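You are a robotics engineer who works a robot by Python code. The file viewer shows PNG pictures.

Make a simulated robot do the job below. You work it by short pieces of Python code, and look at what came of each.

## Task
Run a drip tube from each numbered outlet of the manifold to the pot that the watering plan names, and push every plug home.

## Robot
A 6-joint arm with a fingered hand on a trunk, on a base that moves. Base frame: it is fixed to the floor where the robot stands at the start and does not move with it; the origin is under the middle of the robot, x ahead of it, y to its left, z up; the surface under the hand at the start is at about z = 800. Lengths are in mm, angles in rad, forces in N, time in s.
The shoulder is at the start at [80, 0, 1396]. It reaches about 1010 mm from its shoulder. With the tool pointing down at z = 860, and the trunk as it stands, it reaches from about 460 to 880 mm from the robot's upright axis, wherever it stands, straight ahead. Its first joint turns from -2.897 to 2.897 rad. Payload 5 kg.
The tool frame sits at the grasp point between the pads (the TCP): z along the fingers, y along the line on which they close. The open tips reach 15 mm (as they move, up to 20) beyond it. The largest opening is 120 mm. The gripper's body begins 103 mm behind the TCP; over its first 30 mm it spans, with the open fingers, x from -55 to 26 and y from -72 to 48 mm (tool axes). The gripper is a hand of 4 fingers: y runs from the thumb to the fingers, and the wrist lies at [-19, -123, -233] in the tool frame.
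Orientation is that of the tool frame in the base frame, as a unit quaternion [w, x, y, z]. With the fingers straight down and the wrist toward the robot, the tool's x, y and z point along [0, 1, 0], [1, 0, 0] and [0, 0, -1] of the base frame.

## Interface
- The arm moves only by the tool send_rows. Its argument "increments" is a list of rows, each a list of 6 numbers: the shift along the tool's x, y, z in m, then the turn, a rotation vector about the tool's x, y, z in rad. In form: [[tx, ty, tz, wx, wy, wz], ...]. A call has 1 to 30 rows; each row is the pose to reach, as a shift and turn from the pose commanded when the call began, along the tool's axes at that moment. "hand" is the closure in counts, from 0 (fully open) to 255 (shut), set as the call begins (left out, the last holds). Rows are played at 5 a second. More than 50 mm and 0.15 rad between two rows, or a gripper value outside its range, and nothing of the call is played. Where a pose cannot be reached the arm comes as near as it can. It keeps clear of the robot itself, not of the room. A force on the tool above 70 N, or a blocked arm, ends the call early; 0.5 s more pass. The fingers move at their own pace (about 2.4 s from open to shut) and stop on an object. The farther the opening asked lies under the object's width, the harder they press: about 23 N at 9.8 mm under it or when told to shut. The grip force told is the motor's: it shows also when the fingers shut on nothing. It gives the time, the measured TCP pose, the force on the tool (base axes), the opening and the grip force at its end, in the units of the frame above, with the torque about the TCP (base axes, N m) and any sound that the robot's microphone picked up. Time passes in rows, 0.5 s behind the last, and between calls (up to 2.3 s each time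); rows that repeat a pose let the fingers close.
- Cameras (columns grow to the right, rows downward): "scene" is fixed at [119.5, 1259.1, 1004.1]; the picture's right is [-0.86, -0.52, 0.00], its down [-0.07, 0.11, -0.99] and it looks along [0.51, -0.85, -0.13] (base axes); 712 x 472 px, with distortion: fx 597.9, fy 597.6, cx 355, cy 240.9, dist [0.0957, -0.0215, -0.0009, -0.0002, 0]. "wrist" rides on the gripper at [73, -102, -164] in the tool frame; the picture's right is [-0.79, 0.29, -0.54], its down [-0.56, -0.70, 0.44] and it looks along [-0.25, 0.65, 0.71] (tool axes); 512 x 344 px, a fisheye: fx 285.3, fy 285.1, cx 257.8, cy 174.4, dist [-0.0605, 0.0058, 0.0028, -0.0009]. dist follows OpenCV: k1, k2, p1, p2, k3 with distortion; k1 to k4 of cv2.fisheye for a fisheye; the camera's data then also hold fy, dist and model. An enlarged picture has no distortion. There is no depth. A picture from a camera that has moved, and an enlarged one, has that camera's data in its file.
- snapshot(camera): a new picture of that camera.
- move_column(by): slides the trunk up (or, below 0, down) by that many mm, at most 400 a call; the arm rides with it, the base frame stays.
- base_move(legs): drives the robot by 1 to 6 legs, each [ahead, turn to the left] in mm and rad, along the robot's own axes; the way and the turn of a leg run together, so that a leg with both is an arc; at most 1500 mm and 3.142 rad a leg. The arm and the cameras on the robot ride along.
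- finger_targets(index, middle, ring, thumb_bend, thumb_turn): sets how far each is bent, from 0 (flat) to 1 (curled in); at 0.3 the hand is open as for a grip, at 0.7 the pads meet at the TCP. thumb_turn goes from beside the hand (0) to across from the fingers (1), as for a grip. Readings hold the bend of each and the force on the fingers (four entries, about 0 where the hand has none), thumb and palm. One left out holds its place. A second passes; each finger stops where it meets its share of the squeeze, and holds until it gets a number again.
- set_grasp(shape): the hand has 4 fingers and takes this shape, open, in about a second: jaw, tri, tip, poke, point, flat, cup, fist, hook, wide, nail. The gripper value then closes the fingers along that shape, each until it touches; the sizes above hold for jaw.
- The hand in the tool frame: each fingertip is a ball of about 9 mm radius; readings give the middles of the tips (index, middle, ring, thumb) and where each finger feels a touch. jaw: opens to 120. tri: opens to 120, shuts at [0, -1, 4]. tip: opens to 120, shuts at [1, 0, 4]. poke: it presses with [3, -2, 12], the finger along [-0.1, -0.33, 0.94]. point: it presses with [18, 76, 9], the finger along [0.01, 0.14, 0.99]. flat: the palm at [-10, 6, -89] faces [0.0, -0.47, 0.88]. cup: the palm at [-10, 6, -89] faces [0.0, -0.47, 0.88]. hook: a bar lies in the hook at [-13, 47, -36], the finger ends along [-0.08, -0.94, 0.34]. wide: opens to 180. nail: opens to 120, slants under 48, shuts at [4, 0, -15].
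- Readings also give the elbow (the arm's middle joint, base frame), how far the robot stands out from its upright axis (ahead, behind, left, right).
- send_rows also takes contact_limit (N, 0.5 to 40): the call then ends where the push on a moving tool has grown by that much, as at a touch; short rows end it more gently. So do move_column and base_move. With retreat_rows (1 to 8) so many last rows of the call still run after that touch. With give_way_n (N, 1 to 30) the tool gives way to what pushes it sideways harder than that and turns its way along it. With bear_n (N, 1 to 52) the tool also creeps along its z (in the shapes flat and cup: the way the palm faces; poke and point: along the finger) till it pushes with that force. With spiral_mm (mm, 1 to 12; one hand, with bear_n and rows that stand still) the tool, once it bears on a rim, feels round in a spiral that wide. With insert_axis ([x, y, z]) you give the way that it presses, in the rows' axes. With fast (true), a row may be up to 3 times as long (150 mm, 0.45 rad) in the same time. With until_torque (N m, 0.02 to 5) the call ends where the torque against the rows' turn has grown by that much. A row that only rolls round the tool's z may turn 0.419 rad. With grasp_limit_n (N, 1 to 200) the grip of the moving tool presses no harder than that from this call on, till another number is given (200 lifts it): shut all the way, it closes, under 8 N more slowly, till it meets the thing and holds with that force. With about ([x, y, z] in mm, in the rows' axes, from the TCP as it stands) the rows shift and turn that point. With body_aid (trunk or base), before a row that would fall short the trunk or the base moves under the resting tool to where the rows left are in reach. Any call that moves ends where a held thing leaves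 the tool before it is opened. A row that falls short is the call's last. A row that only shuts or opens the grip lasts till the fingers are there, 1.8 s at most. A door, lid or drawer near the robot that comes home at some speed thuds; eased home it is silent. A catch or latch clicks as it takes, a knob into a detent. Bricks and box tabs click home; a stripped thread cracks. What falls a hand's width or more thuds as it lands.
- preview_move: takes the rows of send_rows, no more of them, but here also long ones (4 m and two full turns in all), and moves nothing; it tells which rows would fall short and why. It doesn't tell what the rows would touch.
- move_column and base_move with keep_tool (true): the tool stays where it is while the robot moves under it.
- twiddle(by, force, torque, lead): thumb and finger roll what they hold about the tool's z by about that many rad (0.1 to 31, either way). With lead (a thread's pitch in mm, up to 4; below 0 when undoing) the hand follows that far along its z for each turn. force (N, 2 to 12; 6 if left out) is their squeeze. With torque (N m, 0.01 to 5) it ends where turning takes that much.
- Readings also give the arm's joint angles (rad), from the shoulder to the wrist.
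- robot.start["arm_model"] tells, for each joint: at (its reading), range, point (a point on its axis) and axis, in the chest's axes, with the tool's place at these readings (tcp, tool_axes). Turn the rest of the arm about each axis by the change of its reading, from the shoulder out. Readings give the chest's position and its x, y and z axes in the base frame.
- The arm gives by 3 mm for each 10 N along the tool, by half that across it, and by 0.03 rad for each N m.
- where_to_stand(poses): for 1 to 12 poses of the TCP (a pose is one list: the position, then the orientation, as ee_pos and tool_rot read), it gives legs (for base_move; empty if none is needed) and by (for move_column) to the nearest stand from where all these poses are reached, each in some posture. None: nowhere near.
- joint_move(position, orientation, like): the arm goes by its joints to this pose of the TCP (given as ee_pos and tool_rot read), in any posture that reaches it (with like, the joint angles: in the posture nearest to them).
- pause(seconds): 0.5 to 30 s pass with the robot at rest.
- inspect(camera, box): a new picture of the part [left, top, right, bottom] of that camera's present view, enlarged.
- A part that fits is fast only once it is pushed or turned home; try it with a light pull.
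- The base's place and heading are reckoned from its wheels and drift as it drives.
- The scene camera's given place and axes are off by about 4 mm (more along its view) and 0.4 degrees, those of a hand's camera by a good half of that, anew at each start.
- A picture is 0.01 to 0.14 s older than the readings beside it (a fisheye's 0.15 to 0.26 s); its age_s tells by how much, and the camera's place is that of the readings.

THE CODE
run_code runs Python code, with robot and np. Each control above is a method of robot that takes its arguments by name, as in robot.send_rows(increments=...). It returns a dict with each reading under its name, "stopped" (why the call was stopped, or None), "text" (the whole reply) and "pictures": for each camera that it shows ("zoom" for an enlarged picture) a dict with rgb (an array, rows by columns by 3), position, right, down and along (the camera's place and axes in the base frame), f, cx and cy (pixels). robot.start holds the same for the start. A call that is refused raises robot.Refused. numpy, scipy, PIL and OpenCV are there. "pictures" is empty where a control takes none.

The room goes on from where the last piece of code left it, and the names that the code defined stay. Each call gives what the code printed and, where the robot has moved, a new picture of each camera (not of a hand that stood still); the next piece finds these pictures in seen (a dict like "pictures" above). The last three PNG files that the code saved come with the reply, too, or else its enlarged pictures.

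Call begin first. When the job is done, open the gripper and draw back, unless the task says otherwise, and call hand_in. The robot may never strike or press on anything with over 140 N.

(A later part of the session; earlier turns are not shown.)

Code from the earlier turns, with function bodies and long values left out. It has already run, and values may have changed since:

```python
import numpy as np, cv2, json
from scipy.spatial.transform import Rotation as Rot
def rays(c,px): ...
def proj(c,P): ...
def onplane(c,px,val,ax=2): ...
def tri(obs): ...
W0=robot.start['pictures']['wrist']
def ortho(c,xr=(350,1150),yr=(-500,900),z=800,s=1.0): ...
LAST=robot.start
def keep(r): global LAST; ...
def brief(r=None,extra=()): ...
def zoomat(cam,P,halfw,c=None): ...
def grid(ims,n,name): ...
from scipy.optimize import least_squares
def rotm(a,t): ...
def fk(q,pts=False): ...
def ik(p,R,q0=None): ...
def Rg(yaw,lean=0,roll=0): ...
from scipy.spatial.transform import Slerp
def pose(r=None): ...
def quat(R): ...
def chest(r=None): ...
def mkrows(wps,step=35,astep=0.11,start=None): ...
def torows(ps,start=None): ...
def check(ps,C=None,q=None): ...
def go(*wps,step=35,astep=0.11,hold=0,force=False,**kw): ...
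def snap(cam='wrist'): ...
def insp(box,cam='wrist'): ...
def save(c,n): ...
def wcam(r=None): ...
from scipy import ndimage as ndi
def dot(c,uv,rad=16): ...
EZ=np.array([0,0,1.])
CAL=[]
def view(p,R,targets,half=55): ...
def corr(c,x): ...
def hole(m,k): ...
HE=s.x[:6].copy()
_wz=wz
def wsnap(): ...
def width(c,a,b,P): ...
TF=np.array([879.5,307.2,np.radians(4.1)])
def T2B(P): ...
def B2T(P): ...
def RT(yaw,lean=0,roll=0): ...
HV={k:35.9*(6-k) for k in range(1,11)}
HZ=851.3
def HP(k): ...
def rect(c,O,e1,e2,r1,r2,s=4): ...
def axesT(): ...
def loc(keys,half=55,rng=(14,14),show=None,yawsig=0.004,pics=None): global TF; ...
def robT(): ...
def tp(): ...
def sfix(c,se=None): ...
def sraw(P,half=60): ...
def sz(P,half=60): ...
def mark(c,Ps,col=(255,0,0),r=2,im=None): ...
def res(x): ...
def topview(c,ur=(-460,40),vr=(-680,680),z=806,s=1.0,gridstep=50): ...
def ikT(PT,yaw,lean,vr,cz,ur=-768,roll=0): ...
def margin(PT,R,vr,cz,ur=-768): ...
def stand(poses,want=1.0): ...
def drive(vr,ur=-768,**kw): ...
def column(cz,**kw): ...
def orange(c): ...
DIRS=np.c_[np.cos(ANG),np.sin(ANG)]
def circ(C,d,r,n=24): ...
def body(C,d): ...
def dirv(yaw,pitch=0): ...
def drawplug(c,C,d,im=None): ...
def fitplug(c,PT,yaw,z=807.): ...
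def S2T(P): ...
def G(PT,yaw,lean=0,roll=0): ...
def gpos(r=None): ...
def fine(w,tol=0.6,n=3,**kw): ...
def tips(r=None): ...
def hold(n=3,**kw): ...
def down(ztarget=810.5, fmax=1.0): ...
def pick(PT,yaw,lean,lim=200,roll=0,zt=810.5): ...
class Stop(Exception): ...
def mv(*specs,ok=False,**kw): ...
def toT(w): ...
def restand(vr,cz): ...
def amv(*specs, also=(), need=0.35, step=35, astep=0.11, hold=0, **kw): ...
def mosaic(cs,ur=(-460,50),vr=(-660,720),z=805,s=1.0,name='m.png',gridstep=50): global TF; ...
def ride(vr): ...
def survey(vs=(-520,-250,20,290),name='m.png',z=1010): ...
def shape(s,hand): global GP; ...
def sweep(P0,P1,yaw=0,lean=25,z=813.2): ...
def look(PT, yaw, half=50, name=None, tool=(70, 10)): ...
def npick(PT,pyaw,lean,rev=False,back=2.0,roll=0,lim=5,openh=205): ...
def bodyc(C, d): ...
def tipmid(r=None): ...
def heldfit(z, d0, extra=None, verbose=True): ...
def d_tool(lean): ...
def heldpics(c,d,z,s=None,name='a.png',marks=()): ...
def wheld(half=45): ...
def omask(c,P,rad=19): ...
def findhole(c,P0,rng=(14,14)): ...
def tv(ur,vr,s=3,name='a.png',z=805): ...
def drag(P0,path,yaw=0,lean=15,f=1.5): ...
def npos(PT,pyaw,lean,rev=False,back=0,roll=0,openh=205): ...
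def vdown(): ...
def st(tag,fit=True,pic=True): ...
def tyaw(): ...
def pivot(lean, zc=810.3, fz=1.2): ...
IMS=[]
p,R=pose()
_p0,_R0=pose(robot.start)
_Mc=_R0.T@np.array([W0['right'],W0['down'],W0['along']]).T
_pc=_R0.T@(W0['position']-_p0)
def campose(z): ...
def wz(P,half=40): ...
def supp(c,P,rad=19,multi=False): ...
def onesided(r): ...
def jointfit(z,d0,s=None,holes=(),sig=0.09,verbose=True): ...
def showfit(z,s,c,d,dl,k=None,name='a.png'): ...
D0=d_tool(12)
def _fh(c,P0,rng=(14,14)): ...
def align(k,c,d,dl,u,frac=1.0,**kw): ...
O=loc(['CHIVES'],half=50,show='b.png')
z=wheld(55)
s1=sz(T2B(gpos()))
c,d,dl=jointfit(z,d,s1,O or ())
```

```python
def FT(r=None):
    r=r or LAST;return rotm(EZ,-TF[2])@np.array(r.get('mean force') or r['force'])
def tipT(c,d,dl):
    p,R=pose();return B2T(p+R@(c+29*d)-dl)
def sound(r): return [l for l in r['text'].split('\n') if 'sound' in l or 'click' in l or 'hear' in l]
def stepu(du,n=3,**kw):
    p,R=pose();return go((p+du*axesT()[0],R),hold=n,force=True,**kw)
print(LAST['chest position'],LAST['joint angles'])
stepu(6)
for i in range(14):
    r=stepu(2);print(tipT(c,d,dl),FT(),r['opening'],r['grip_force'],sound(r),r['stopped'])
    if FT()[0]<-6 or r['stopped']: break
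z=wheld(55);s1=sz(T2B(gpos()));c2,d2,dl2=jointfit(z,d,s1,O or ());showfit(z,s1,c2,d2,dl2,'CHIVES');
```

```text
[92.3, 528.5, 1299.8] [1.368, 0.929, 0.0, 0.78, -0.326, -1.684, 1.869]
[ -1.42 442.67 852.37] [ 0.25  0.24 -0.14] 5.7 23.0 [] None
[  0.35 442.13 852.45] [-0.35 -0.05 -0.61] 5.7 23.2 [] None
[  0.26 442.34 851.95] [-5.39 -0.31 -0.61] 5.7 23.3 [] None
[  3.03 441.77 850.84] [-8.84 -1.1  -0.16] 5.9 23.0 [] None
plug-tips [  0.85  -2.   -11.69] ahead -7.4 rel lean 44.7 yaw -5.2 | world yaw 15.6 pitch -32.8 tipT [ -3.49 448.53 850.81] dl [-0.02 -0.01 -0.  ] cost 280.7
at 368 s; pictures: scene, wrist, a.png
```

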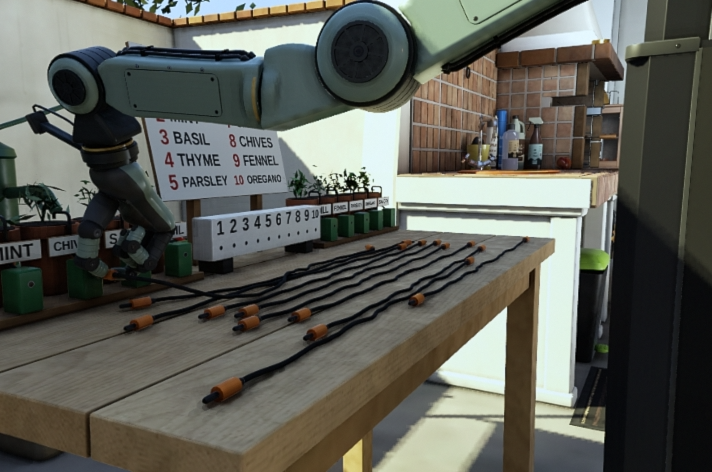

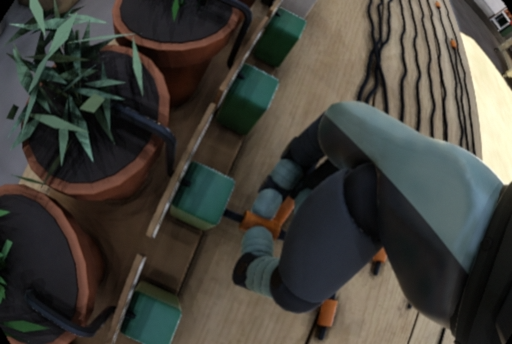

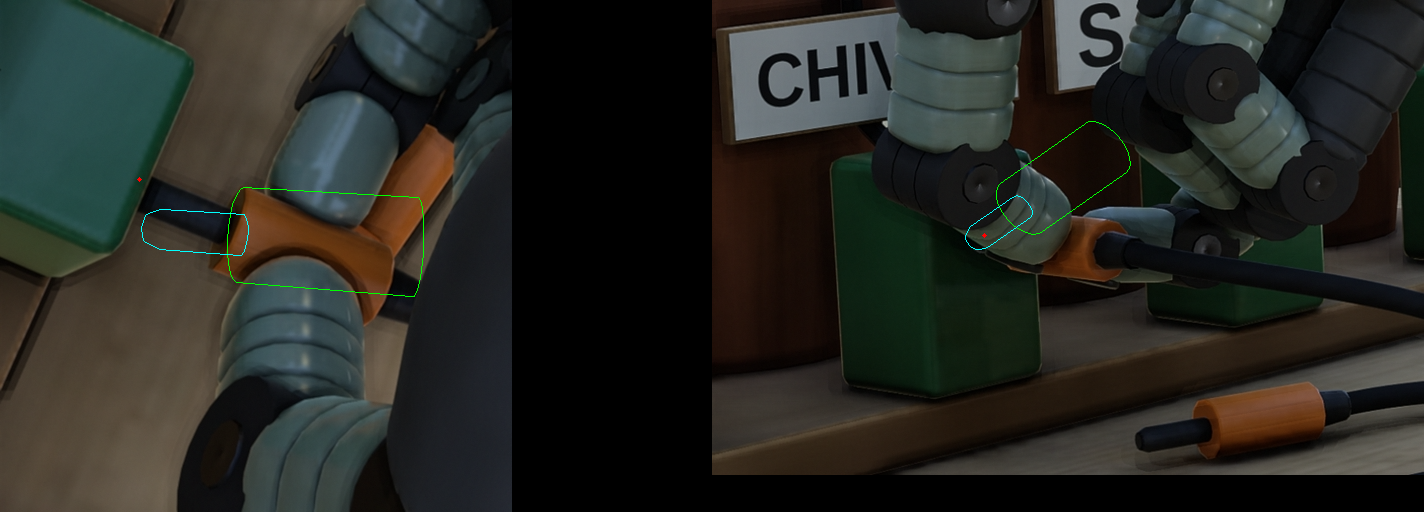

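```python
def hullmask(c,B,mm):
    hull=cv2.convexHull(proj(c,B).astype(np.int32));m=np.zeros(c['rgb'].shape[:2],np.uint8);cv2.fillConvexPoly(m,hull,1)
    return ndi.distance_transform_edt(m==0)<mm*c['f']/np.linalg.norm(B.mean(0)-c['position'])
def darkmask(c): return cv2.GaussianBlur(c['rgb'],(0,0),0.8).max(2)<62
def jointfit(z,d0,s=None,holes=(),sig=0.09,verbose=True,cprev=None):
    p,R=z['pose'];c0=tipmid()+[0,0,1.2]
    sup,sc=supp(z,p+R@c0,21)
    if cprev is not None:
        hm=hullmask(z,bodyc(p+R@cprev,R@d0),2.5)&omask(z,p+R@c0,21)[0];sup,sc=supp(z,p+R@c0,multi=lambda a,b:hm)
    e1=np.array([0,1.,0]);d0=np.array([d0[0],0,d0[2]]);d0/=np.linalg.norm(d0);e2=np.cross(d0,e1)*np.sign(d0[0])
    def un(x):
        d=d0+x[3]*e1+x[4]*e2;return x[:3],d/np.linalg.norm(d),x[5:8]
    ss=[None,1]
    def rs(x):
        c,d,dl=un(x);B=bodyc(p+R@c,R@d)
        o=[0.6*onesided(((proj(z,B)@DIRS.T).max(0)-sup)/sc/0.2)]
        off=c-c0;off=off-d*(off@d)
        o.append([off@e1/0.7,off@e2/1.2,x[3]/0.09,x[4]/sig,dl[0]/2,dl[1]/2,dl[2]/1.2])
        if ss[0] is not None: o.append(0.5*onesided(((proj(s,B-dl)@DIRS.T).max(0)-ss[0])/ss[1]/0.3))
        for zz,k,uv in holes: o.append((proj(zz,HP(k)+dl)[0]-uv)*np.linalg.norm(HP(k)-zz['position'])/zz['f']/0.5/np.sqrt(len(holes)))
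        return np.concatenate(o)
    xs=[1,1,1,.05,.05,1,1,1]
    q=least_squares(rs,np.r_[c0,0,0,0,0,0],x_scale=xs)
    if s is not None:
        c,d,dl=un(q.x);mm=hullmask(s,bodyc(p+R@c,R@d),4)
        ss[0],ss[1]=supp(s,p+R@c,multi=lambda xx,yy:mm)
        if ss[0] is not None: q=least_squares(rs,q.x,x_scale=xs)
    c,d,dl=un(q.x);dT=rotm(EZ,-TF[2])@R@d
    if verbose: print('plug-tips',c-tipmid(),'ahead %.1f'%((c-tipmid())@d),'rel lean %.1f yaw %.1f'%(np.degrees(np.arcsin(d[2])),np.degrees(np.arcsin(d[1]))),'| world yaw %.1f pitch %.1f'%(np.degrees(np.arctan2(dT[1],dT[0])),np.degrees(np.arcsin(dT[2]))),'tipT',B2T(p+R@(c+29*d)-dl),'dl',dl,'cost %.1f'%q.cost,'scene' if ss[0] is not None else '')
    return c,d,dl
stepu(-6);print(FT(),tipT(c,d,dl))
z=wheld(55);s1=sz(T2B(gpos()));c2,d2,dl2=jointfit(z,d,s1,O or (),cprev=c);showfit(z,s1,c2,d2,dl2,'CHIVES','b.png');
def uax(): return [float(a) for a in pose()[1].T@axesT()[0]]
r=hold(10,bear_n=12,spiral_mm=4,insert_axis=uax());print(r['text']);print(tipT(c,d,dl),FT())
z=wheld(55);s1=sz(T2B(gpos()));c2,d2,dl2=jointfit(z,d,s1,O or (),cprev=c);showfit(z,s1,c2,d2,dl2,'CHIVES');
```

```text
[ 0.21 -0.21  0.09] [  0.61 442.53 852.61]
plug-tips [-0.46  0.96 -1.51] ahead -1.0 rel lean 16.0 yaw -7.3 | world yaw 5.5 pitch -5.6 tipT [  1.1  445.82 850.13] dl [-0.73  0.21  2.34] cost 35.7 scene
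time: 386.2
ee_pos: [812.1, 758.5, 837.5]
tool_rot: [-0.173, 0.981, -0.017, 0.082]
force: [-2.9, -1.1, 0.6]
mean force: [-4.63, -0.67, 0.07]
ft_torque: [0.03, -0.06, -0.06]
opening: 5.9
grip_force: 23.4
shape: nail
bend: [0.75, 1.0, 1.0, 0.48, 1.0]
finger forces: [21.7, 0.1, 0.0, 0.0, 20.6, 0.1]
fingertips: [[5.7, 11.2, -14.6], [-11.6, -1.4, -68.7], [-33.6, -5.1, -78.0], [3.6, -14.8, -15.9]]
touch: [[3.9, 4.8, -14.2], -, -, [4.4, -8.1, -15.2]]
joint angles: [1.37, 0.942, 0.0, 0.747, -0.326, -1.639, 1.897]
elbow: [427.4, 704.4, 1091.1]
joints allow a turn about the tool's z of: [0.175, -2.967]
the tool went since the first touch: [0.5, 0.4, 0.5]
trunk travel left (down, up): [-579.0, 261.0]
robot x, y, heading: [92.8, 533.7, 1.644]
stands out: [296.0, 296.0, 338.0, 799.0]
chest position: [92.8, 529.4, 1300.8]
chest axes: [[-0.0721, 0.9974, 0.0001], [-0.9974, -0.0721, -0.0002], [-0.0002, -0.0001, 1.0]]
[  1.96 440.98 852.02] [-4.67 -0.33  0.07]
plug-tips [-1.99  1.12 -1.52] ahead -2.5 rel lean 16.0 yaw -7.5 | world yaw 4.9 pitch -3.7 tipT [  1.5  446.43 849.76] dl [-0.93 -0.03  2.47] cost 36.9 scene
at 386 s; pictures: scene, wrist, b.png, a.png
```

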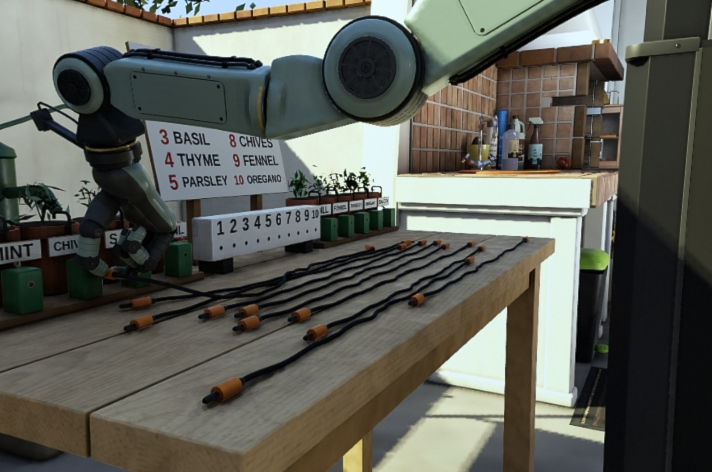

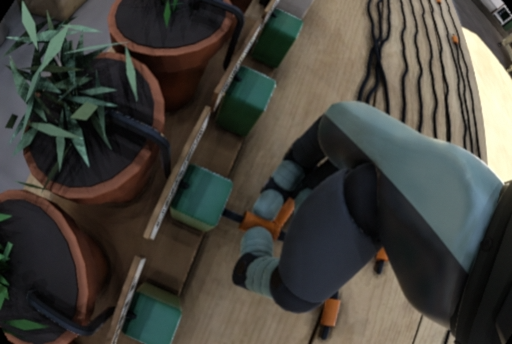

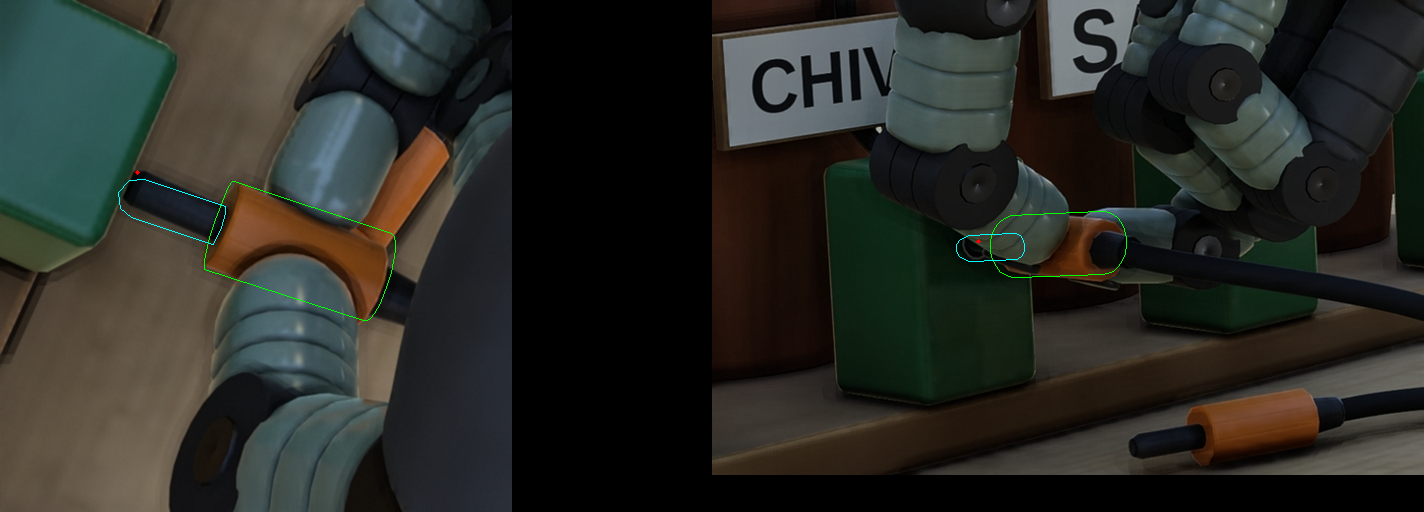

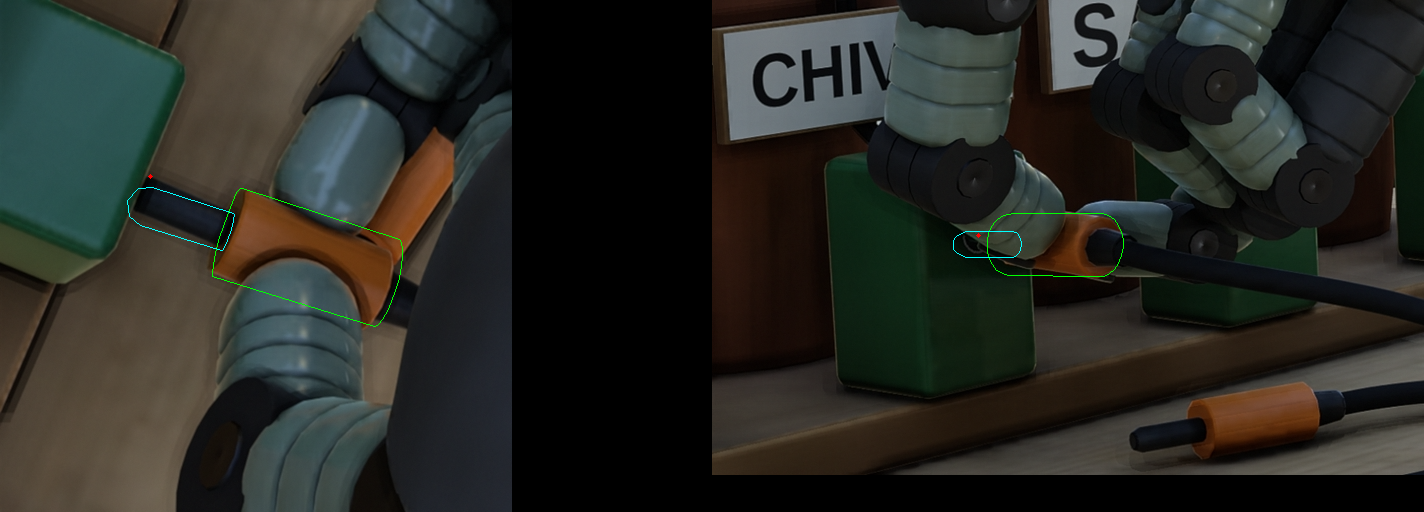

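```python
stepu(-12)
def rollabout(deg,c,d):
    p,R=pose();Q=rotm(axesT()[0],np.radians(deg));g=p+R@c
    r=go((g+Q@(p-g),Q@R),astep=0.06,hold=3)
rollabout(12,c,d);print(LAST['chest position'],LAST['joint angles'],FT())
def crop(c,P,w=150,h=110,k=2.3,im=None):
    im=c['rgb'] if im is None else im
    u,v=proj(c,P)[0].astype(int);u=np.clip(u,w,im.shape[1]-w);v=np.clip(v,h,im.shape[0]-h)
    return cv2.resize(im[v-h:v+h,u-w:u+w],None,fx=k,fy=k,interpolation=cv2.INTER_CUBIC)
def bright(im,g=0.65): return (255*(im/255.)**g).astype(np.uint8)
z=wz(T2B([-20,442,851]),40);s1=sz(T2B(gpos()));c2,d2,dl2=jointfit(z,d,s1,O or (),cprev=c);ims=showfit(z,s1,c2,d2,dl2,'CHIVES',None)
grid([z['rgb'],bright(crop(s1,T2B([-22,442,851]))),ims[0],bright(crop(s1,T2B([-22,442,851]),im=ims[1]))],2,'a.png')
```

```text
[93.2, 529.4, 1299.2] [1.442, 0.86, 0.0, 0.925, -0.112, -1.689, 1.85] [ 0.29 -0.11 -0.17]
plug-tips [-1.83  1.21  0.75] ahead -1.7 rel lean 9.7 yaw -3.0 | world yaw -1.8 pitch 0.3 tipT [-10.08 444.92 852.4 ] dl [-0.12  0.11  0.43] cost 23.7 scene
at 389 s; pictures: scene, wrist, a.png
```

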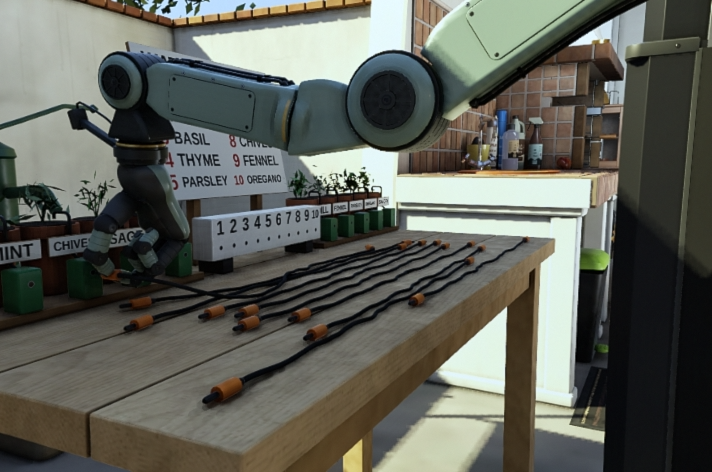

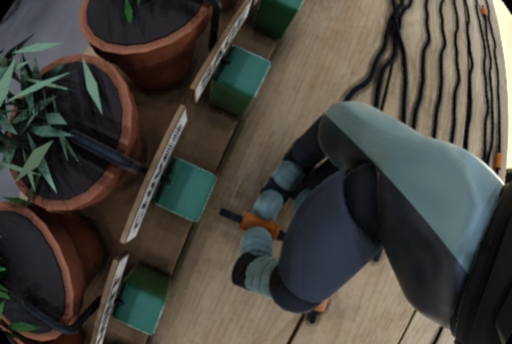

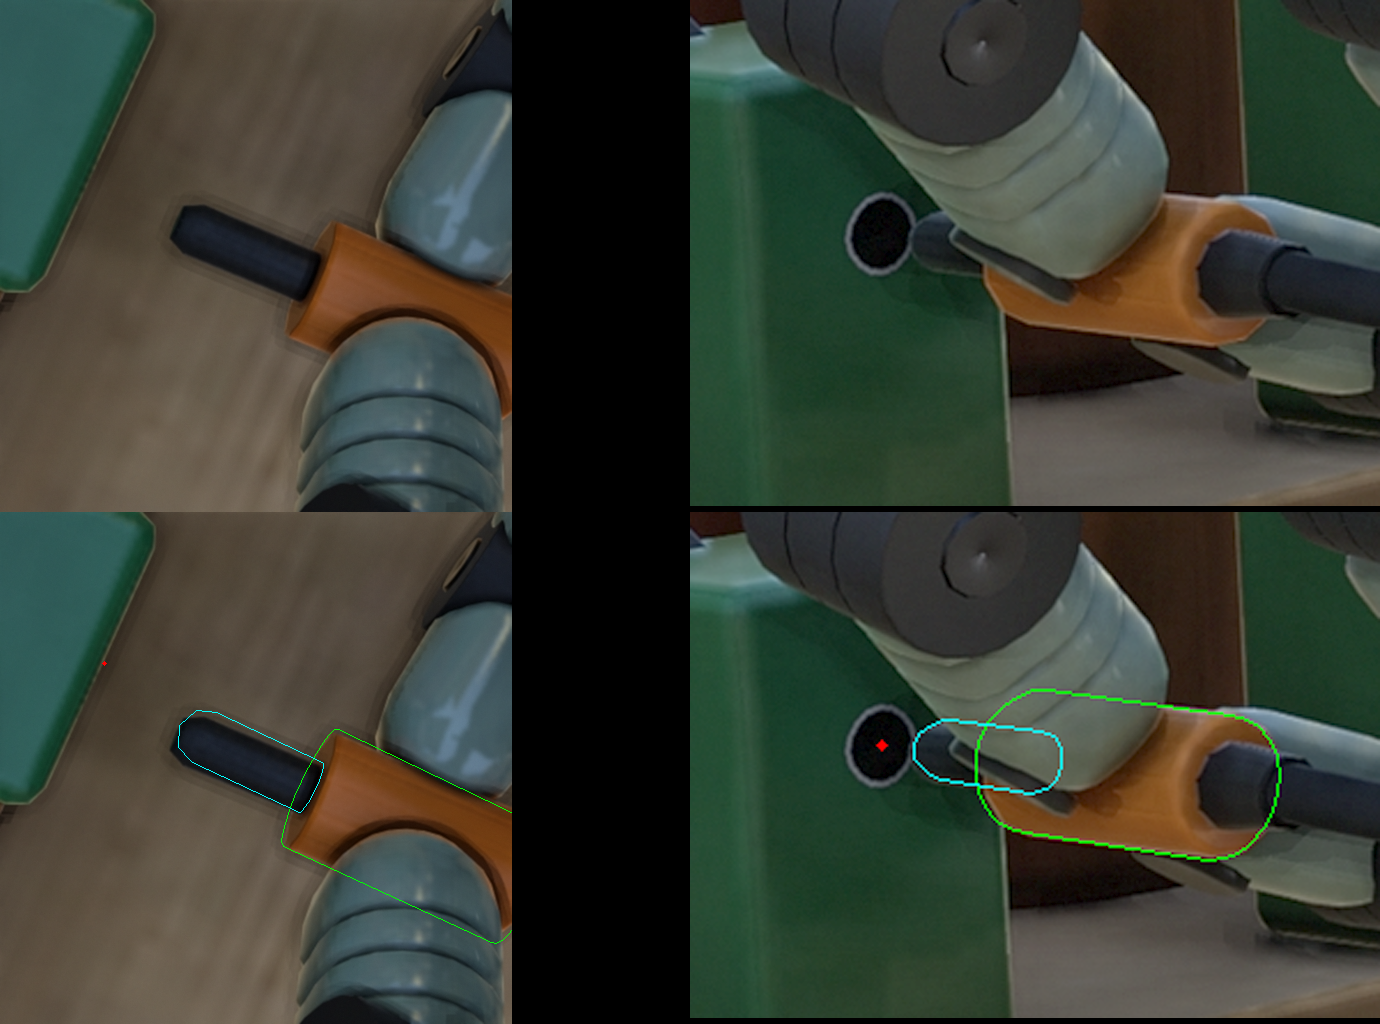

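```python
def spig(C,d): return np.r_[circ(C+13*d,d,2.95),circ(C+27.2*d,d,2.95),circ(C+29.1*d,d,1.8)]
def hullof(uv):
    h=uv[cv2.convexHull(uv.astype(np.float32),returnPoints=False)[:,0]]
    e=np.roll(h,-1,0)-h;L=np.linalg.norm(e,axis=1);k=L>1e-6;h,e,L=h[k],e[k],L[k]
    n=np.c_[e[:,1],-e[:,0]]/L[:,None]
    if ((h-h.mean(0))*n).sum()<0: n=-n
    return h,n,e,L
def sdist(uv,pts):
    h,n,e,L=hullof(uv);return (pts@n.T-(h*n).sum(1)).max(1)
def samples(uv,step):
    h,n,e,L=hullof(uv);S=np.r_[0,np.cumsum(L)];t=np.arange(0,S[-1],step);i=np.searchsorted(S,t,'right')-1
    return h[i]+e[i]*((t-S[i])/L[i])[:,None],n[i]
def classes(v):
    v=v.astype(float);r,g,b=v[...,0],v[...,1],v[...,2];mx=v.max(-1);mn=v.min(-1)
    org=(r>55)&(r>1.45*g)&(g>1.35*b)&(r>2.3*b)
    dark=(mx<62)&(b>=r-5)&(b>=g-5)
    finger=(g>r+3)&(b>r-2)&(b>0.8*g)&(mx>50)
    return org,dark,finger
def edgepts(c,C,d,reach):
    sc=c['f']/np.linalg.norm(C-c['position']);im=cv2.GaussianBlur(c['rgb'],(0,0),0.7).astype(np.float32)
    ub,us=proj(c,bodyc(C,d)),proj(c,spig(C,d));out=[];H,W=im.shape[:2]
    for part,(uv,other) in enumerate(((ub,us),(us,ub))):
        P,N=samples(uv,0.7*sc);k=sdist(other,P)>0.9*sc;P,N=P[k],N[k]
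        if not len(P): out.append(np.zeros((0,2)));continue
        m=max(2,int(round(0.55*sc*2)));t=np.arange(-int((reach+0.7)*sc*2),int((reach+0.7)*sc*2)+1)/2
        X=P[:,None]+t[None,:,None]*N[:,None];v=cv2.remap(im,X[...,0].astype(np.float32),X[...,1].astype(np.float32),cv2.INTER_LINEAR)
        org,dark,fing=classes(v);inside=org if part==0 else dark
        g=np.linalg.norm(v[:,2:]-v[:,:-2],axis=2);g=np.pad(g,((0,0),(1,1)));pts=[]
        for i in range(len(P)):
            if not(3<P[i,0]<W-3 and 3<P[i,1]<H-3): continue
            j=np.arange(m,len(t)-m);ok=inside[i,j-m]&~inside[i,j+m]&~fing[i,j+m]&~dark[i,j+m]
            if not ok.any(): continue
            j=j[ok];jj=j[np.argmax(g[i,j]*np.exp(-(t[j]/sc/(reach+0.5))**2))]
            if g[i,jj]>3: pts.append(X[i,jj])
        out.append(np.array(pts).reshape(-1,2))
    return out,sc
def edgefit(z,s,c,d,dl,holes=(),verbose=True,dl0=None,dsig=(2,2,1.2)):
    p,R=z['pose'];c0=tipmid()+[0,0,1.0];e1=np.array([0,1.,0]);d0=d.copy();e2=np.cross(d0,e1)*np.sign(d0[0]);e2/=np.linalg.norm(e2)
    dl0=np.zeros(3) if dl0 is None else dl0
    def un(x):
        dd=d0+x[3]*e1+x[4]*e2;return x[:3],dd/np.linalg.norm(dd),x[5:8]
    x=np.r_[c,0,0,dl]
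    for reach in (2.5,1.2,0.7):
        c,d,dl=un(x);E=[(z,0,)+edgepts(z,p+R@c,R@d,reach)]
        if s is not None: E.append((s,1,)+edgepts(s,p+R@c-dl,R@d,reach))
        def rs(x):
            c,d,dl=un(x);o=[]
            for cam,k,(pb,ps),sc in E:
                C=p+R@c-k*dl;sg=0.12+0.13*reach+0.1*k
                for pts,fn,w in ((pb,bodyc,0.45),(ps,spig,0.6)):
                    if len(pts): r=sdist(proj(cam,fn(C,R@d)),pts)/sc/sg;o.append(w*np.sign(r)*np.sqrt(np.log1p(r*r)))
            off=c-c0;off=off-d*(off@d)
            o.append(np.r_[off@e1/1.0,off@e2/1.2,x[3]/0.12,x[4]/0.12,(dl-dl0)/dsig])
            for zz,k,uv in holes: o.append((proj(zz,HP(k)+dl)[0]-uv)*np.linalg.norm(HP(k)-zz['position'])/zz['f']/(0.25 if np.allclose(zz['position'],z['position'],atol=0.3) else 0.6)/np.sqrt(len(holes)))
            return np.concatenate(o)
        q=least_squares(rs,x,x_scale=[1,1,1,.05,.05,1,1,1],diff_step=None,max_nfev=25);x=q.x
    c,d,dl=un(x);dT=rotm(EZ,-TF[2])@R@d
    global EDG;EDG=E
    if verbose: print('edge: plug-tips',c-tipmid(),'ahead %.1f'%((c-tipmid())@d),'rel %.1f/%.1f'%(np.degrees(np.arcsin(d[2])),np.degrees(np.arcsin(d[1]))),'| yaw %.1f pitch %.1f'%(np.degrees(np.arctan2(dT[1],dT[0])),np.degrees(np.arcsin(dT[2]))),'tipT',B2T(p+R@(c+29*d)-dl),'dl',dl,'n',[(len(e[2][0]),len(e[2][1])) for e in E],'cost %.1f'%q.cost)
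    return c,d,dl
def show2(z,s,c,d,dl,k=None,name='a.png'):
    p,R=z['pose'];ims=[]
    for cam,j,(pb,ps),sc in EDG:
        C=p+R@c-j*dl;K=1 if j==0 else 2.0
        u,v=proj(cam,C+8*R@d)[0].astype(int);w,h=(256,256) if j==0 else (170,118)
        u=int(np.clip(u,w,cam['rgb'].shape[1]-w));v=int(np.clip(v,h,cam['rgb'].shape[0]-h))
        im=bright(cv2.resize(cam['rgb'][v-h:v+h,u-w:u+w],None,fx=K,fy=K,interpolation=cv2.INTER_CUBIC),0.75);f=lambda q:((q-[u-w,v-h]+0.5)*K-0.5)
        for fn,col in((bodyc,(0,255,0)),(spig,(0,255,255))): cv2.polylines(im,[cv2.convexHull(f(proj(cam,fn(C,R@d))).round().astype(np.int32))],True,col,1)
        for q in f(np.r_[pb,ps]): cv2.circle(im,(int(round(q[0])),int(round(q[1]))),1,(255,0,255),-1)
        if k is not None:
            q=f(proj(cam,HP(k)+(1-j)*dl))[0];cv2.circle(im,(int(round(q[0])),int(round(q[1]))),2,(255,0,0),-1)
        ims.append(im)
    if name: grid(ims,2,name)
    return ims
def measure(k,c,d,dl,O=(),name='a.png',scene=True,**kw):
    p,R=pose();z=wz(p+R@(c+8*d),48);s=sz(p+R@(c+8*d)) if scene else None
    c,d,dl=edgefit(z,s,c,d,dl,O or (),**kw);show2(z,s,c,d,dl,k,name);return c,d,dl
c,d,dl=measure('CHIVES',c2,d2,dl2,O,'b.png')
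align('CHIVES',c,d,dl,-4)
c,d,dl=measure('CHIVES',c,d,dl,O)
```

```text
edge: plug-tips [-2.17  2.    1.77] ahead -1.9 rel 11.0/-4.4 | yaw 0.1 pitch -0.0 tipT [-10.61 445.93 852.26] dl [ 0.24 -0.   -0.9 ] n [(70, 48), (60, 15)] cost 16.6
edge: plug-tips [-2.28  2.45  2.45] ahead -1.9 rel 11.1/-4.3 | yaw 0.2 pitch -0.1 tipT [ -1.18 443.67 851.  ] dl [0.12 0.28 0.02] n [(68, 48), (64, 12)] cost 16.6
at 390 s; pictures: scene, wrist, b.png, a.png
```

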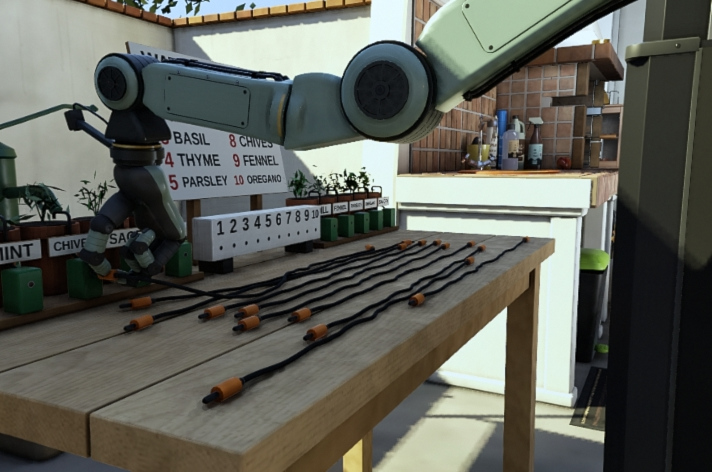

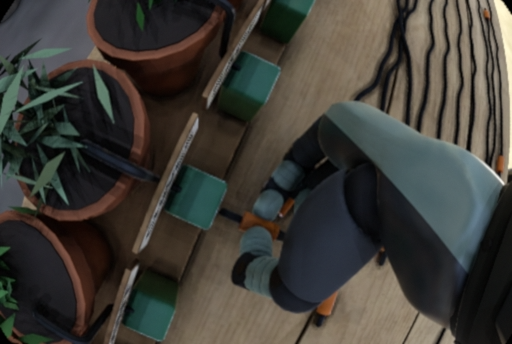

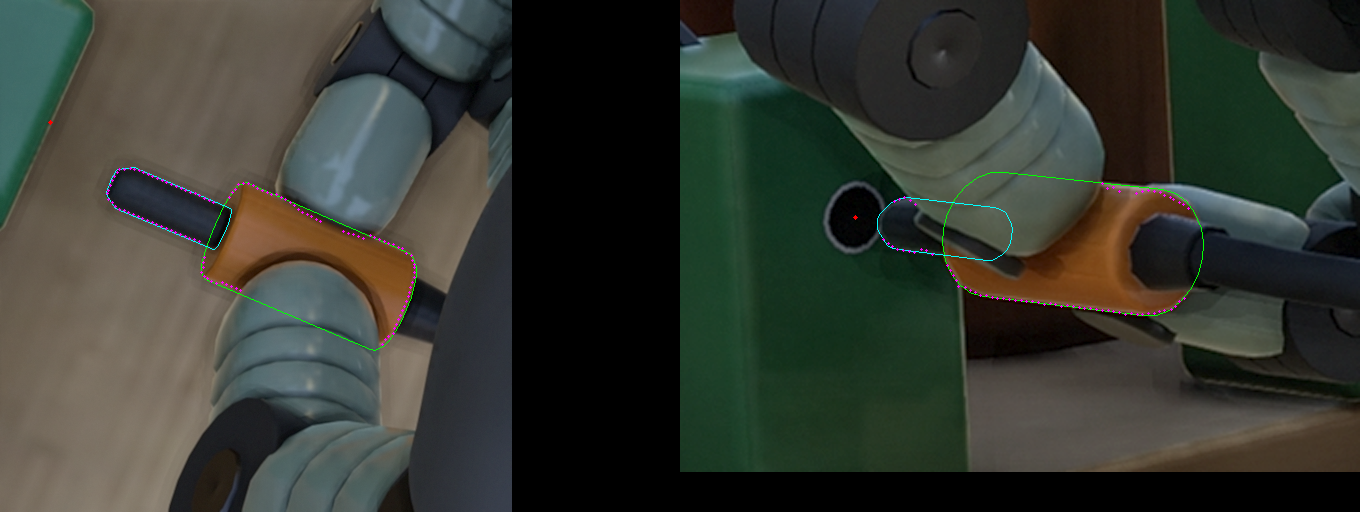

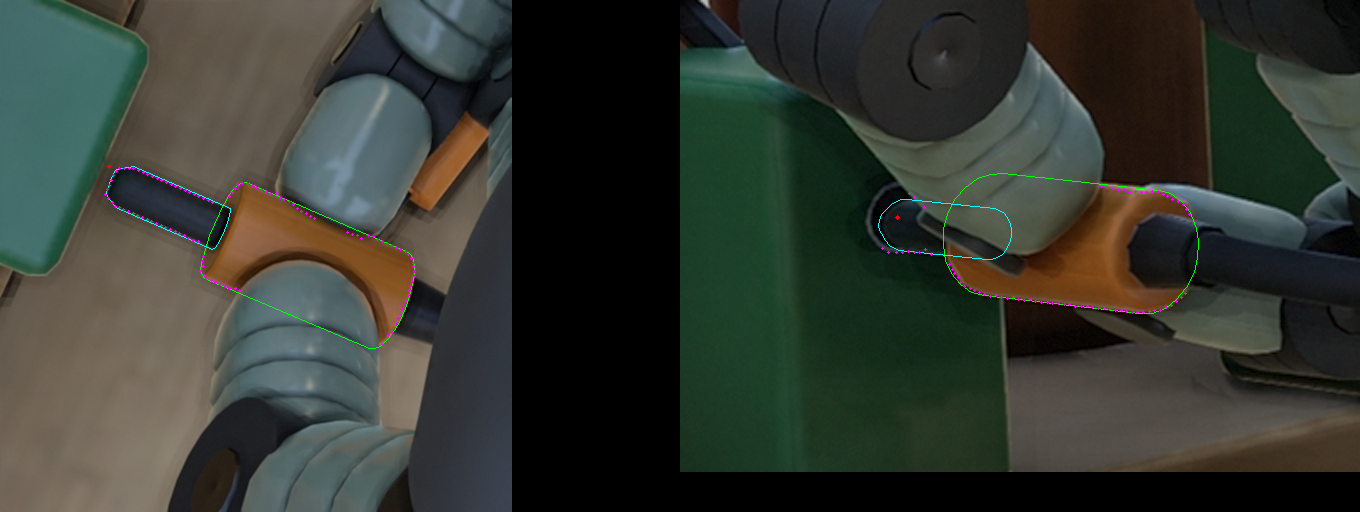

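```python
z=EDG[0][0];print(pose()[0],z['pose'][0],np.degrees(Rot.from_matrix(pose()[1].T@z['pose'][1]).as_rotvec()),LAST['time'])
print(tipT(c,d,dl))
def rel(dT,n=3,**kw):
    R=pose()[1];t=R.T@(rotm(EZ,TF[2])@np.array(dT,float))/1000
    k=max(1,int(np.ceil(np.linalg.norm(dT)/kw.pop('step',20))))
    rows=[[float(a) for a in t*(i+1)/k]+[0,0,0] for i in range(k)]
    return keep(robot.send_rows(increments=rows+[rows[-1]]*n,**kw))
for dT in ([-3,0,0],[0,-1.7,0],[0,0,1],[0,0,-1],[0,0,0]):
    rel(dT);print(dT,'reading',tipT(c,d,np.zeros(3)),LAST['chest position']);c,d,dl=measure('CHIVES',c,d,dl,O)
```

```text
[808.6 760.7 838.3] [810.01 763.05 840.15] [-0.02  0.04 -0.01] 390.3
[ -2.76 441.43 849.13]
[-3, 0, 0] reading [ -5.31 443.11 849.55] [93.2, 529.4, 1299.2]
edge: plug-tips [-2.04  2.03  2.12] ahead -1.7 rel 11.4/-3.6 | yaw -0.3 pitch -0.7 tipT [ -5.4  444.25 850.5 ] dl [-0.21 -0.36 -0.23] n [(69, 48), (62, 13)] cost 17.3
[0, -1.7, 0] reading [ -5.28 440.72 850.3 ] [93.2, 529.4, 1299.2]
edge: plug-tips [-1.52  1.47  2.32] ahead -1.2 rel 10.6/-4.3 | yaw -0.1 pitch 0.4 tipT [ -5.44 442.4  851.32] dl [ 0.42  0.22 -0.95] n [(67, 48), (63, 13)] cost 14.1
[0, 0, 1] reading [ -6.9  440.92 850.62] [93.1, 529.4, 1299.2]
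edge: plug-tips [-2.15  1.6   2.5 ] ahead -1.8 rel 11.6/-6.0 | yaw 1.8 pitch 0.3 tipT [ -5.12 442.75 851.68] dl [-0.11 -0.11 -0.06] n [(71, 48), (64, 15)] cost 15.2
[0, 0, -1] reading [ -7.1  442.07 850.63] [93.1, 529.3, 1299.2]
edge: plug-tips [-2.16  1.46  2.34] ahead -1.8 rel 12.0/-6.0 | yaw 2.1 pitch -0.0 tipT [ -6.23 444.47 851.34] dl [-0.11 -0.19 -0.2 ] n [(70, 48), (62, 15)] cost 15.5
[0, 0, 0] reading [ -7.03 442.2  850.66] [93.1, 529.4, 1299.2]
edge: plug-tips [-2.16  1.43  2.3 ] ahead -1.8 rel 12.0/-6.0 | yaw 2.1 pitch 0.0 tipT [ -6.25 444.44 851.4 ] dl [-0.07 -0.15 -0.22] n [(73, 48), (61, 16)] cost 16.1
at 395 s; pictures: scene, wrist, a.png
```

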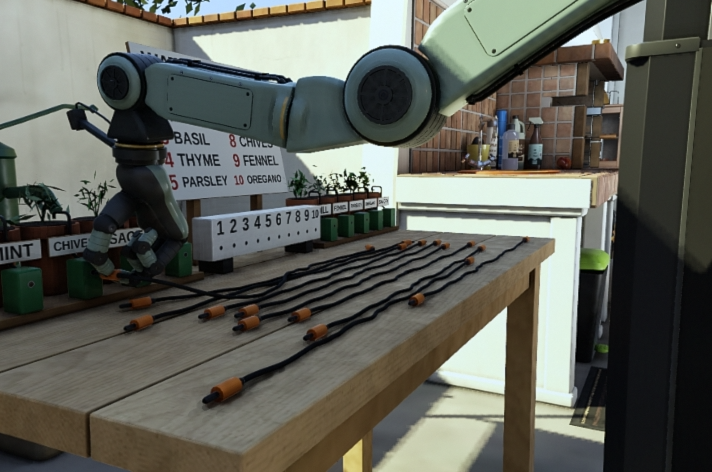

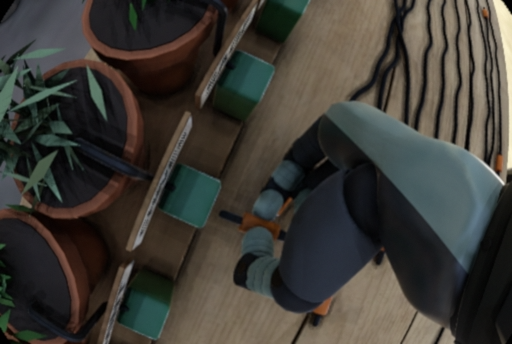

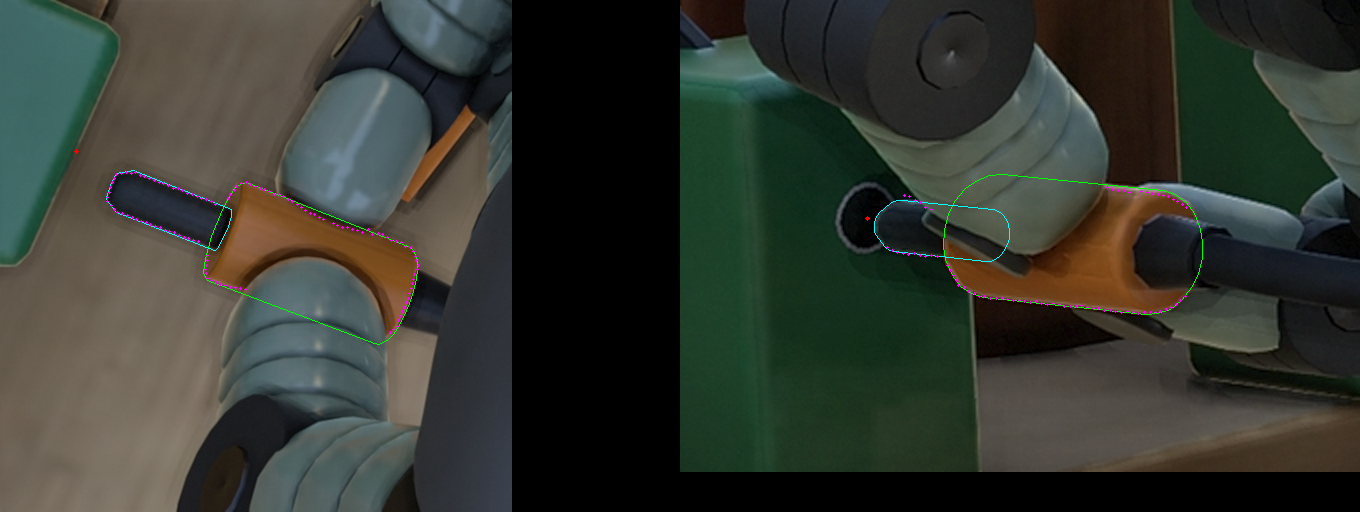

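```python
z0=_wz(pose()[0],40);p,R=pose();print(_pc,R.T@(z0['position']-p));w0=snap();print(R.T@(w0['position']-p))
print([ (lambda p,R:R.T@(q['position']-p))(*q['pose']) for q in CAL[:9:2]])
old=_pc.copy();_pc=np.mean([R.T@(z0['position']-p)]+[q['pose'][1].T@(q['position']-q['pose'][0]) for q in CAL],0);print(_pc)
c=c+(_pc-old)
def servo(k,c,d,dl,O,u=-3,tol=0.55,n=5,off=(0,0),**kw):
    for i in range(n):
        c,d,dl=measure(k,c,d,dl,O,**kw);p,R=EDG[0][0]['pose'];t=B2T(p+R@(c+29*d)-dl)
        e=np.array([u,HV[k]+off[0],HZ+off[1]])-t
        if np.hypot(e[1],e[2])<tol and abs(e[0])<1.8 or i==n-1: break
        rel(e*np.array([1,0.9,0.9]))
    return c,d,dl,t
c,d,dl,t=servo('CHIVES',c,d,dl,O,name='b.png')
for i in range(4):
    r=rel([2,0,0]);print(tipT(c,d,dl),FT(),r['opening'],sound(r),r['stopped'])
    if FT()[0]<-5 or r['stopped']: break
c,d,dl=measure('CHIVES',c,d,dl,O)
```

```text
[  72.4  -99.9 -165.6] [  72.73 -102.1  -164.72]
[  72.73 -102.1  -164.72]
[array([  72.06, -101.83, -162.25]), array([  72.57, -102.47, -164.65]), array([  74.16, -100.64, -164.75]), array([  71.39, -101.6 , -166.32]), array([  73.61, -101.2 , -164.06])]
[  72.69 -101.56 -164.26]
edge: plug-tips [-1.88 -0.11  3.76] ahead -1.0 rel 12.1/-6.1 | yaw 2.2 pitch 0.0 tipT [ -6.28 444.53 851.42] dl [-0.04 -0.18 -0.39] n [(71, 48), (62, 15)] cost 16.2
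edge: plug-tips [-1.9  -0.18  3.68] ahead -1.0 rel 12.2/-6.2 | yaw 2.4 pitch -0.1 tipT [ -1.81 441.39 849.88] dl [-0.05 -0.24 -0.48] n [(69, 48), (63, 14)] cost 16.4
edge: plug-tips [-1.69 -0.16  3.71] ahead -0.9 rel 11.7/-5.7 | yaw 1.7 pitch 0.1 tipT [ -3.4  442.13 851.81] dl [ 0.01 -0.19 -0.55] n [(67, 48), (63, 13)] cost 18.0
[ -1.11 440.79 852.42] [-0.14  0.06 -0.42] 5.6 [] None
[  0.39 440.78 852.82] [-0.23  0.39 -0.06] 5.6 [] None
[  2.27 441.75 852.02] [-0.19 -0.1  -0.31] 5.6 [] None
[  4.31 440.83 852.81] [-0.56 -0.14 -0.74] 5.6 [] None
edge: plug-tips [-1.22 -0.44  3.67] ahead -0.3 rel 13.0/-4.6 | yaw 1.4 pitch -1.6 tipT [  4.48 441.36 850.94] dl [-0.02  0.33  0.51] n [(65, 25), (63, 12)] cost 16.3
at 401 s; pictures: scene, wrist, b.png, a.png
```

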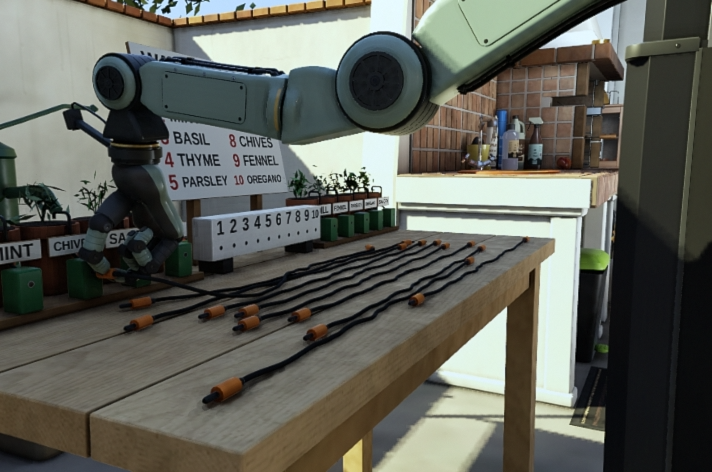

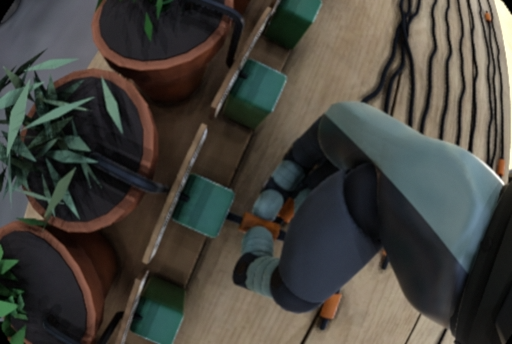

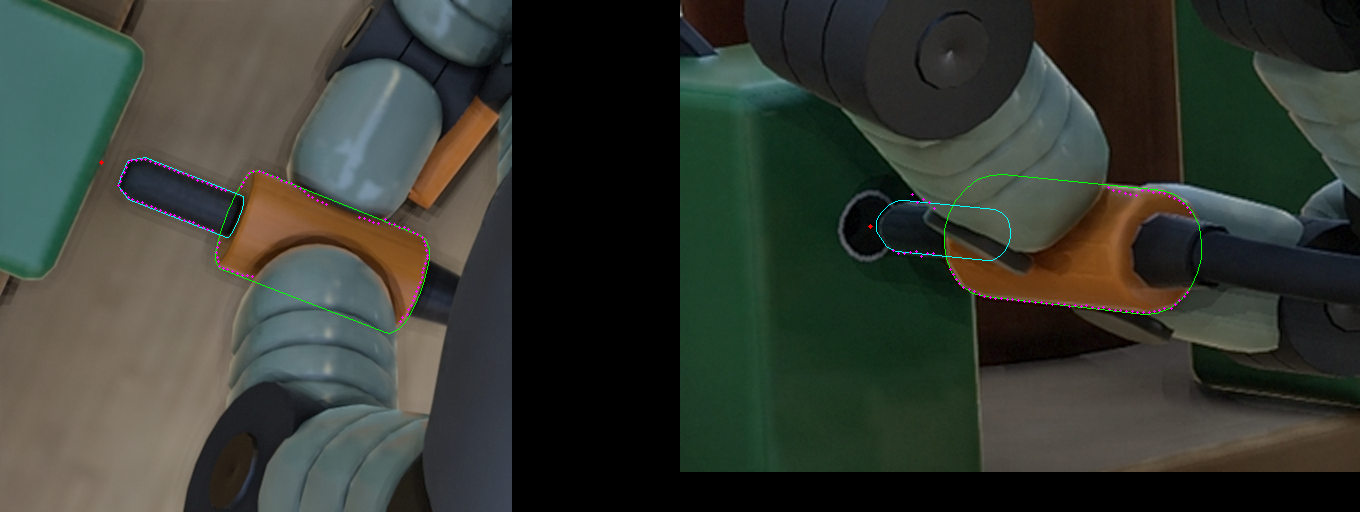

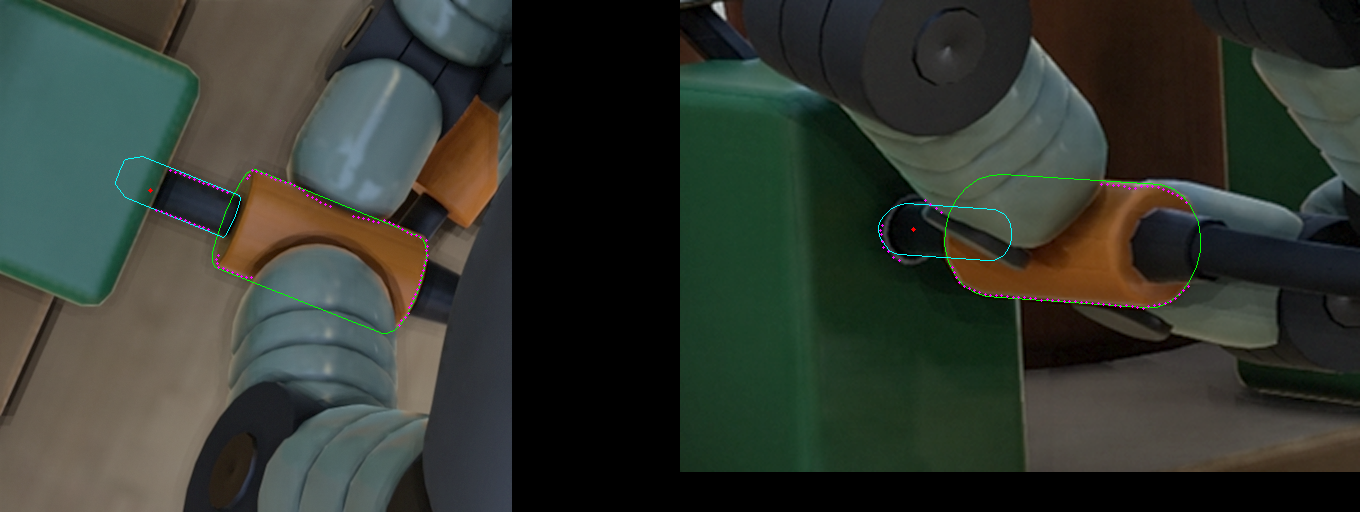

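```python
for i in range(14):
    r=rel([1.5,0,0],2);print(tipT(c,d,dl),FT(),r['opening'],sound(r),r['stopped'])
    if FT()[0]<-16 or r['stopped'] or sound(r): break
c,d,dl=measure('CHIVES',c,d,dl,O);print(r['text'])
```

```text
[  4.98 441.83 849.73] [-2.1  -0.5  -1.27] 5.6 [] None
[  7.37 441.96 850.99] [-3.16 -0.38 -0.47] 5.6 [] None
[  7.95 440.21 850.69] [-3.02 -0.68 -0.72] 5.6 [] None
[ 10.96 440.29 850.69] [-3.09  0.47 -0.25] 5.6 [] None
[ 11.36 440.26 850.59] [-4.79  0.26 -0.1 ] 5.5 [] None
[ 11.95 442.52 850.23] [-7.25 -0.28 -0.41] 5.5 [] None
[ 12.24 442.4  850.13] [-7.74  0.5  -0.58] 5.5 [] None
[ 14.26 440.96 849.57] [-10.52   0.35  -0.75] 5.5 [] None
[ 14.65 439.69 849.91] [-12.63   0.5   -0.39] 5.4 [] None
[ 14.95 439.67 849.91] [-13.82   1.79  -0.15] 5.6 [] None
[ 18.82 440.73 849.97] [-10.64   0.78   0.9 ] 5.6 ['heard: snap'] None
edge: plug-tips [-2.07 -1.48  1.96] ahead -1.6 rel 9.8/-5.3 | yaw 0.3 pitch 1.6 tipT [ 18.46 439.34 851.53] dl [-0.43 -0.39  0.39] n [(48, 0), (60, 8)] cost 11.5
time: 408.3
ee_pos: [829.5, 758.8, 839.3]
tool_rot: [-0.276, 0.958, -0.028, 0.072]
force: [-10.8, 0.9, 1.3]
mean force: [-10.67, -0.01, 0.9]
ft_torque: [0.01, -0.16, -0.08]
opening: 5.6
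grip_force: 23.0
shape: nail
bend: [0.75, 1.0, 1.0, 0.48, 1.0]
finger forces: [22.0, 0.0, 0.0, 0.1, 21.6, 0.0]
fingertips: [[5.7, 11.2, -14.6], [-11.6, -1.4, -68.7], [-33.6, -5.1, -78.0], [2.6, -13.4, -15.6]]
touch: [[2.6, 5.3, -11.6], -, -, [2.8, -8.2, -14.2]]
joint angles: [1.452, 0.99, 0.0, 0.66, -0.11, -1.553, 1.857]
elbow: [442.0, 679.5, 1107.9]
joints allow a turn about the tool's z of: [0.0, -2.618]
trunk travel left (down, up): [-579.0, 261.0]
robot x, y, heading: [92.8, 533.7, 1.644]
stands out: [296.0, 296.0, 338.0, 816.0]
chest position: [91.8, 530.4, 1299.9]
chest axes: [[-0.0722, 0.9974, -0.0001], [-0.9974, -0.0722, -0.0012], [-0.0012, 0.0, 1.0]]
heard: snap
at 408 s; pictures: scene, wrist, a.png
```

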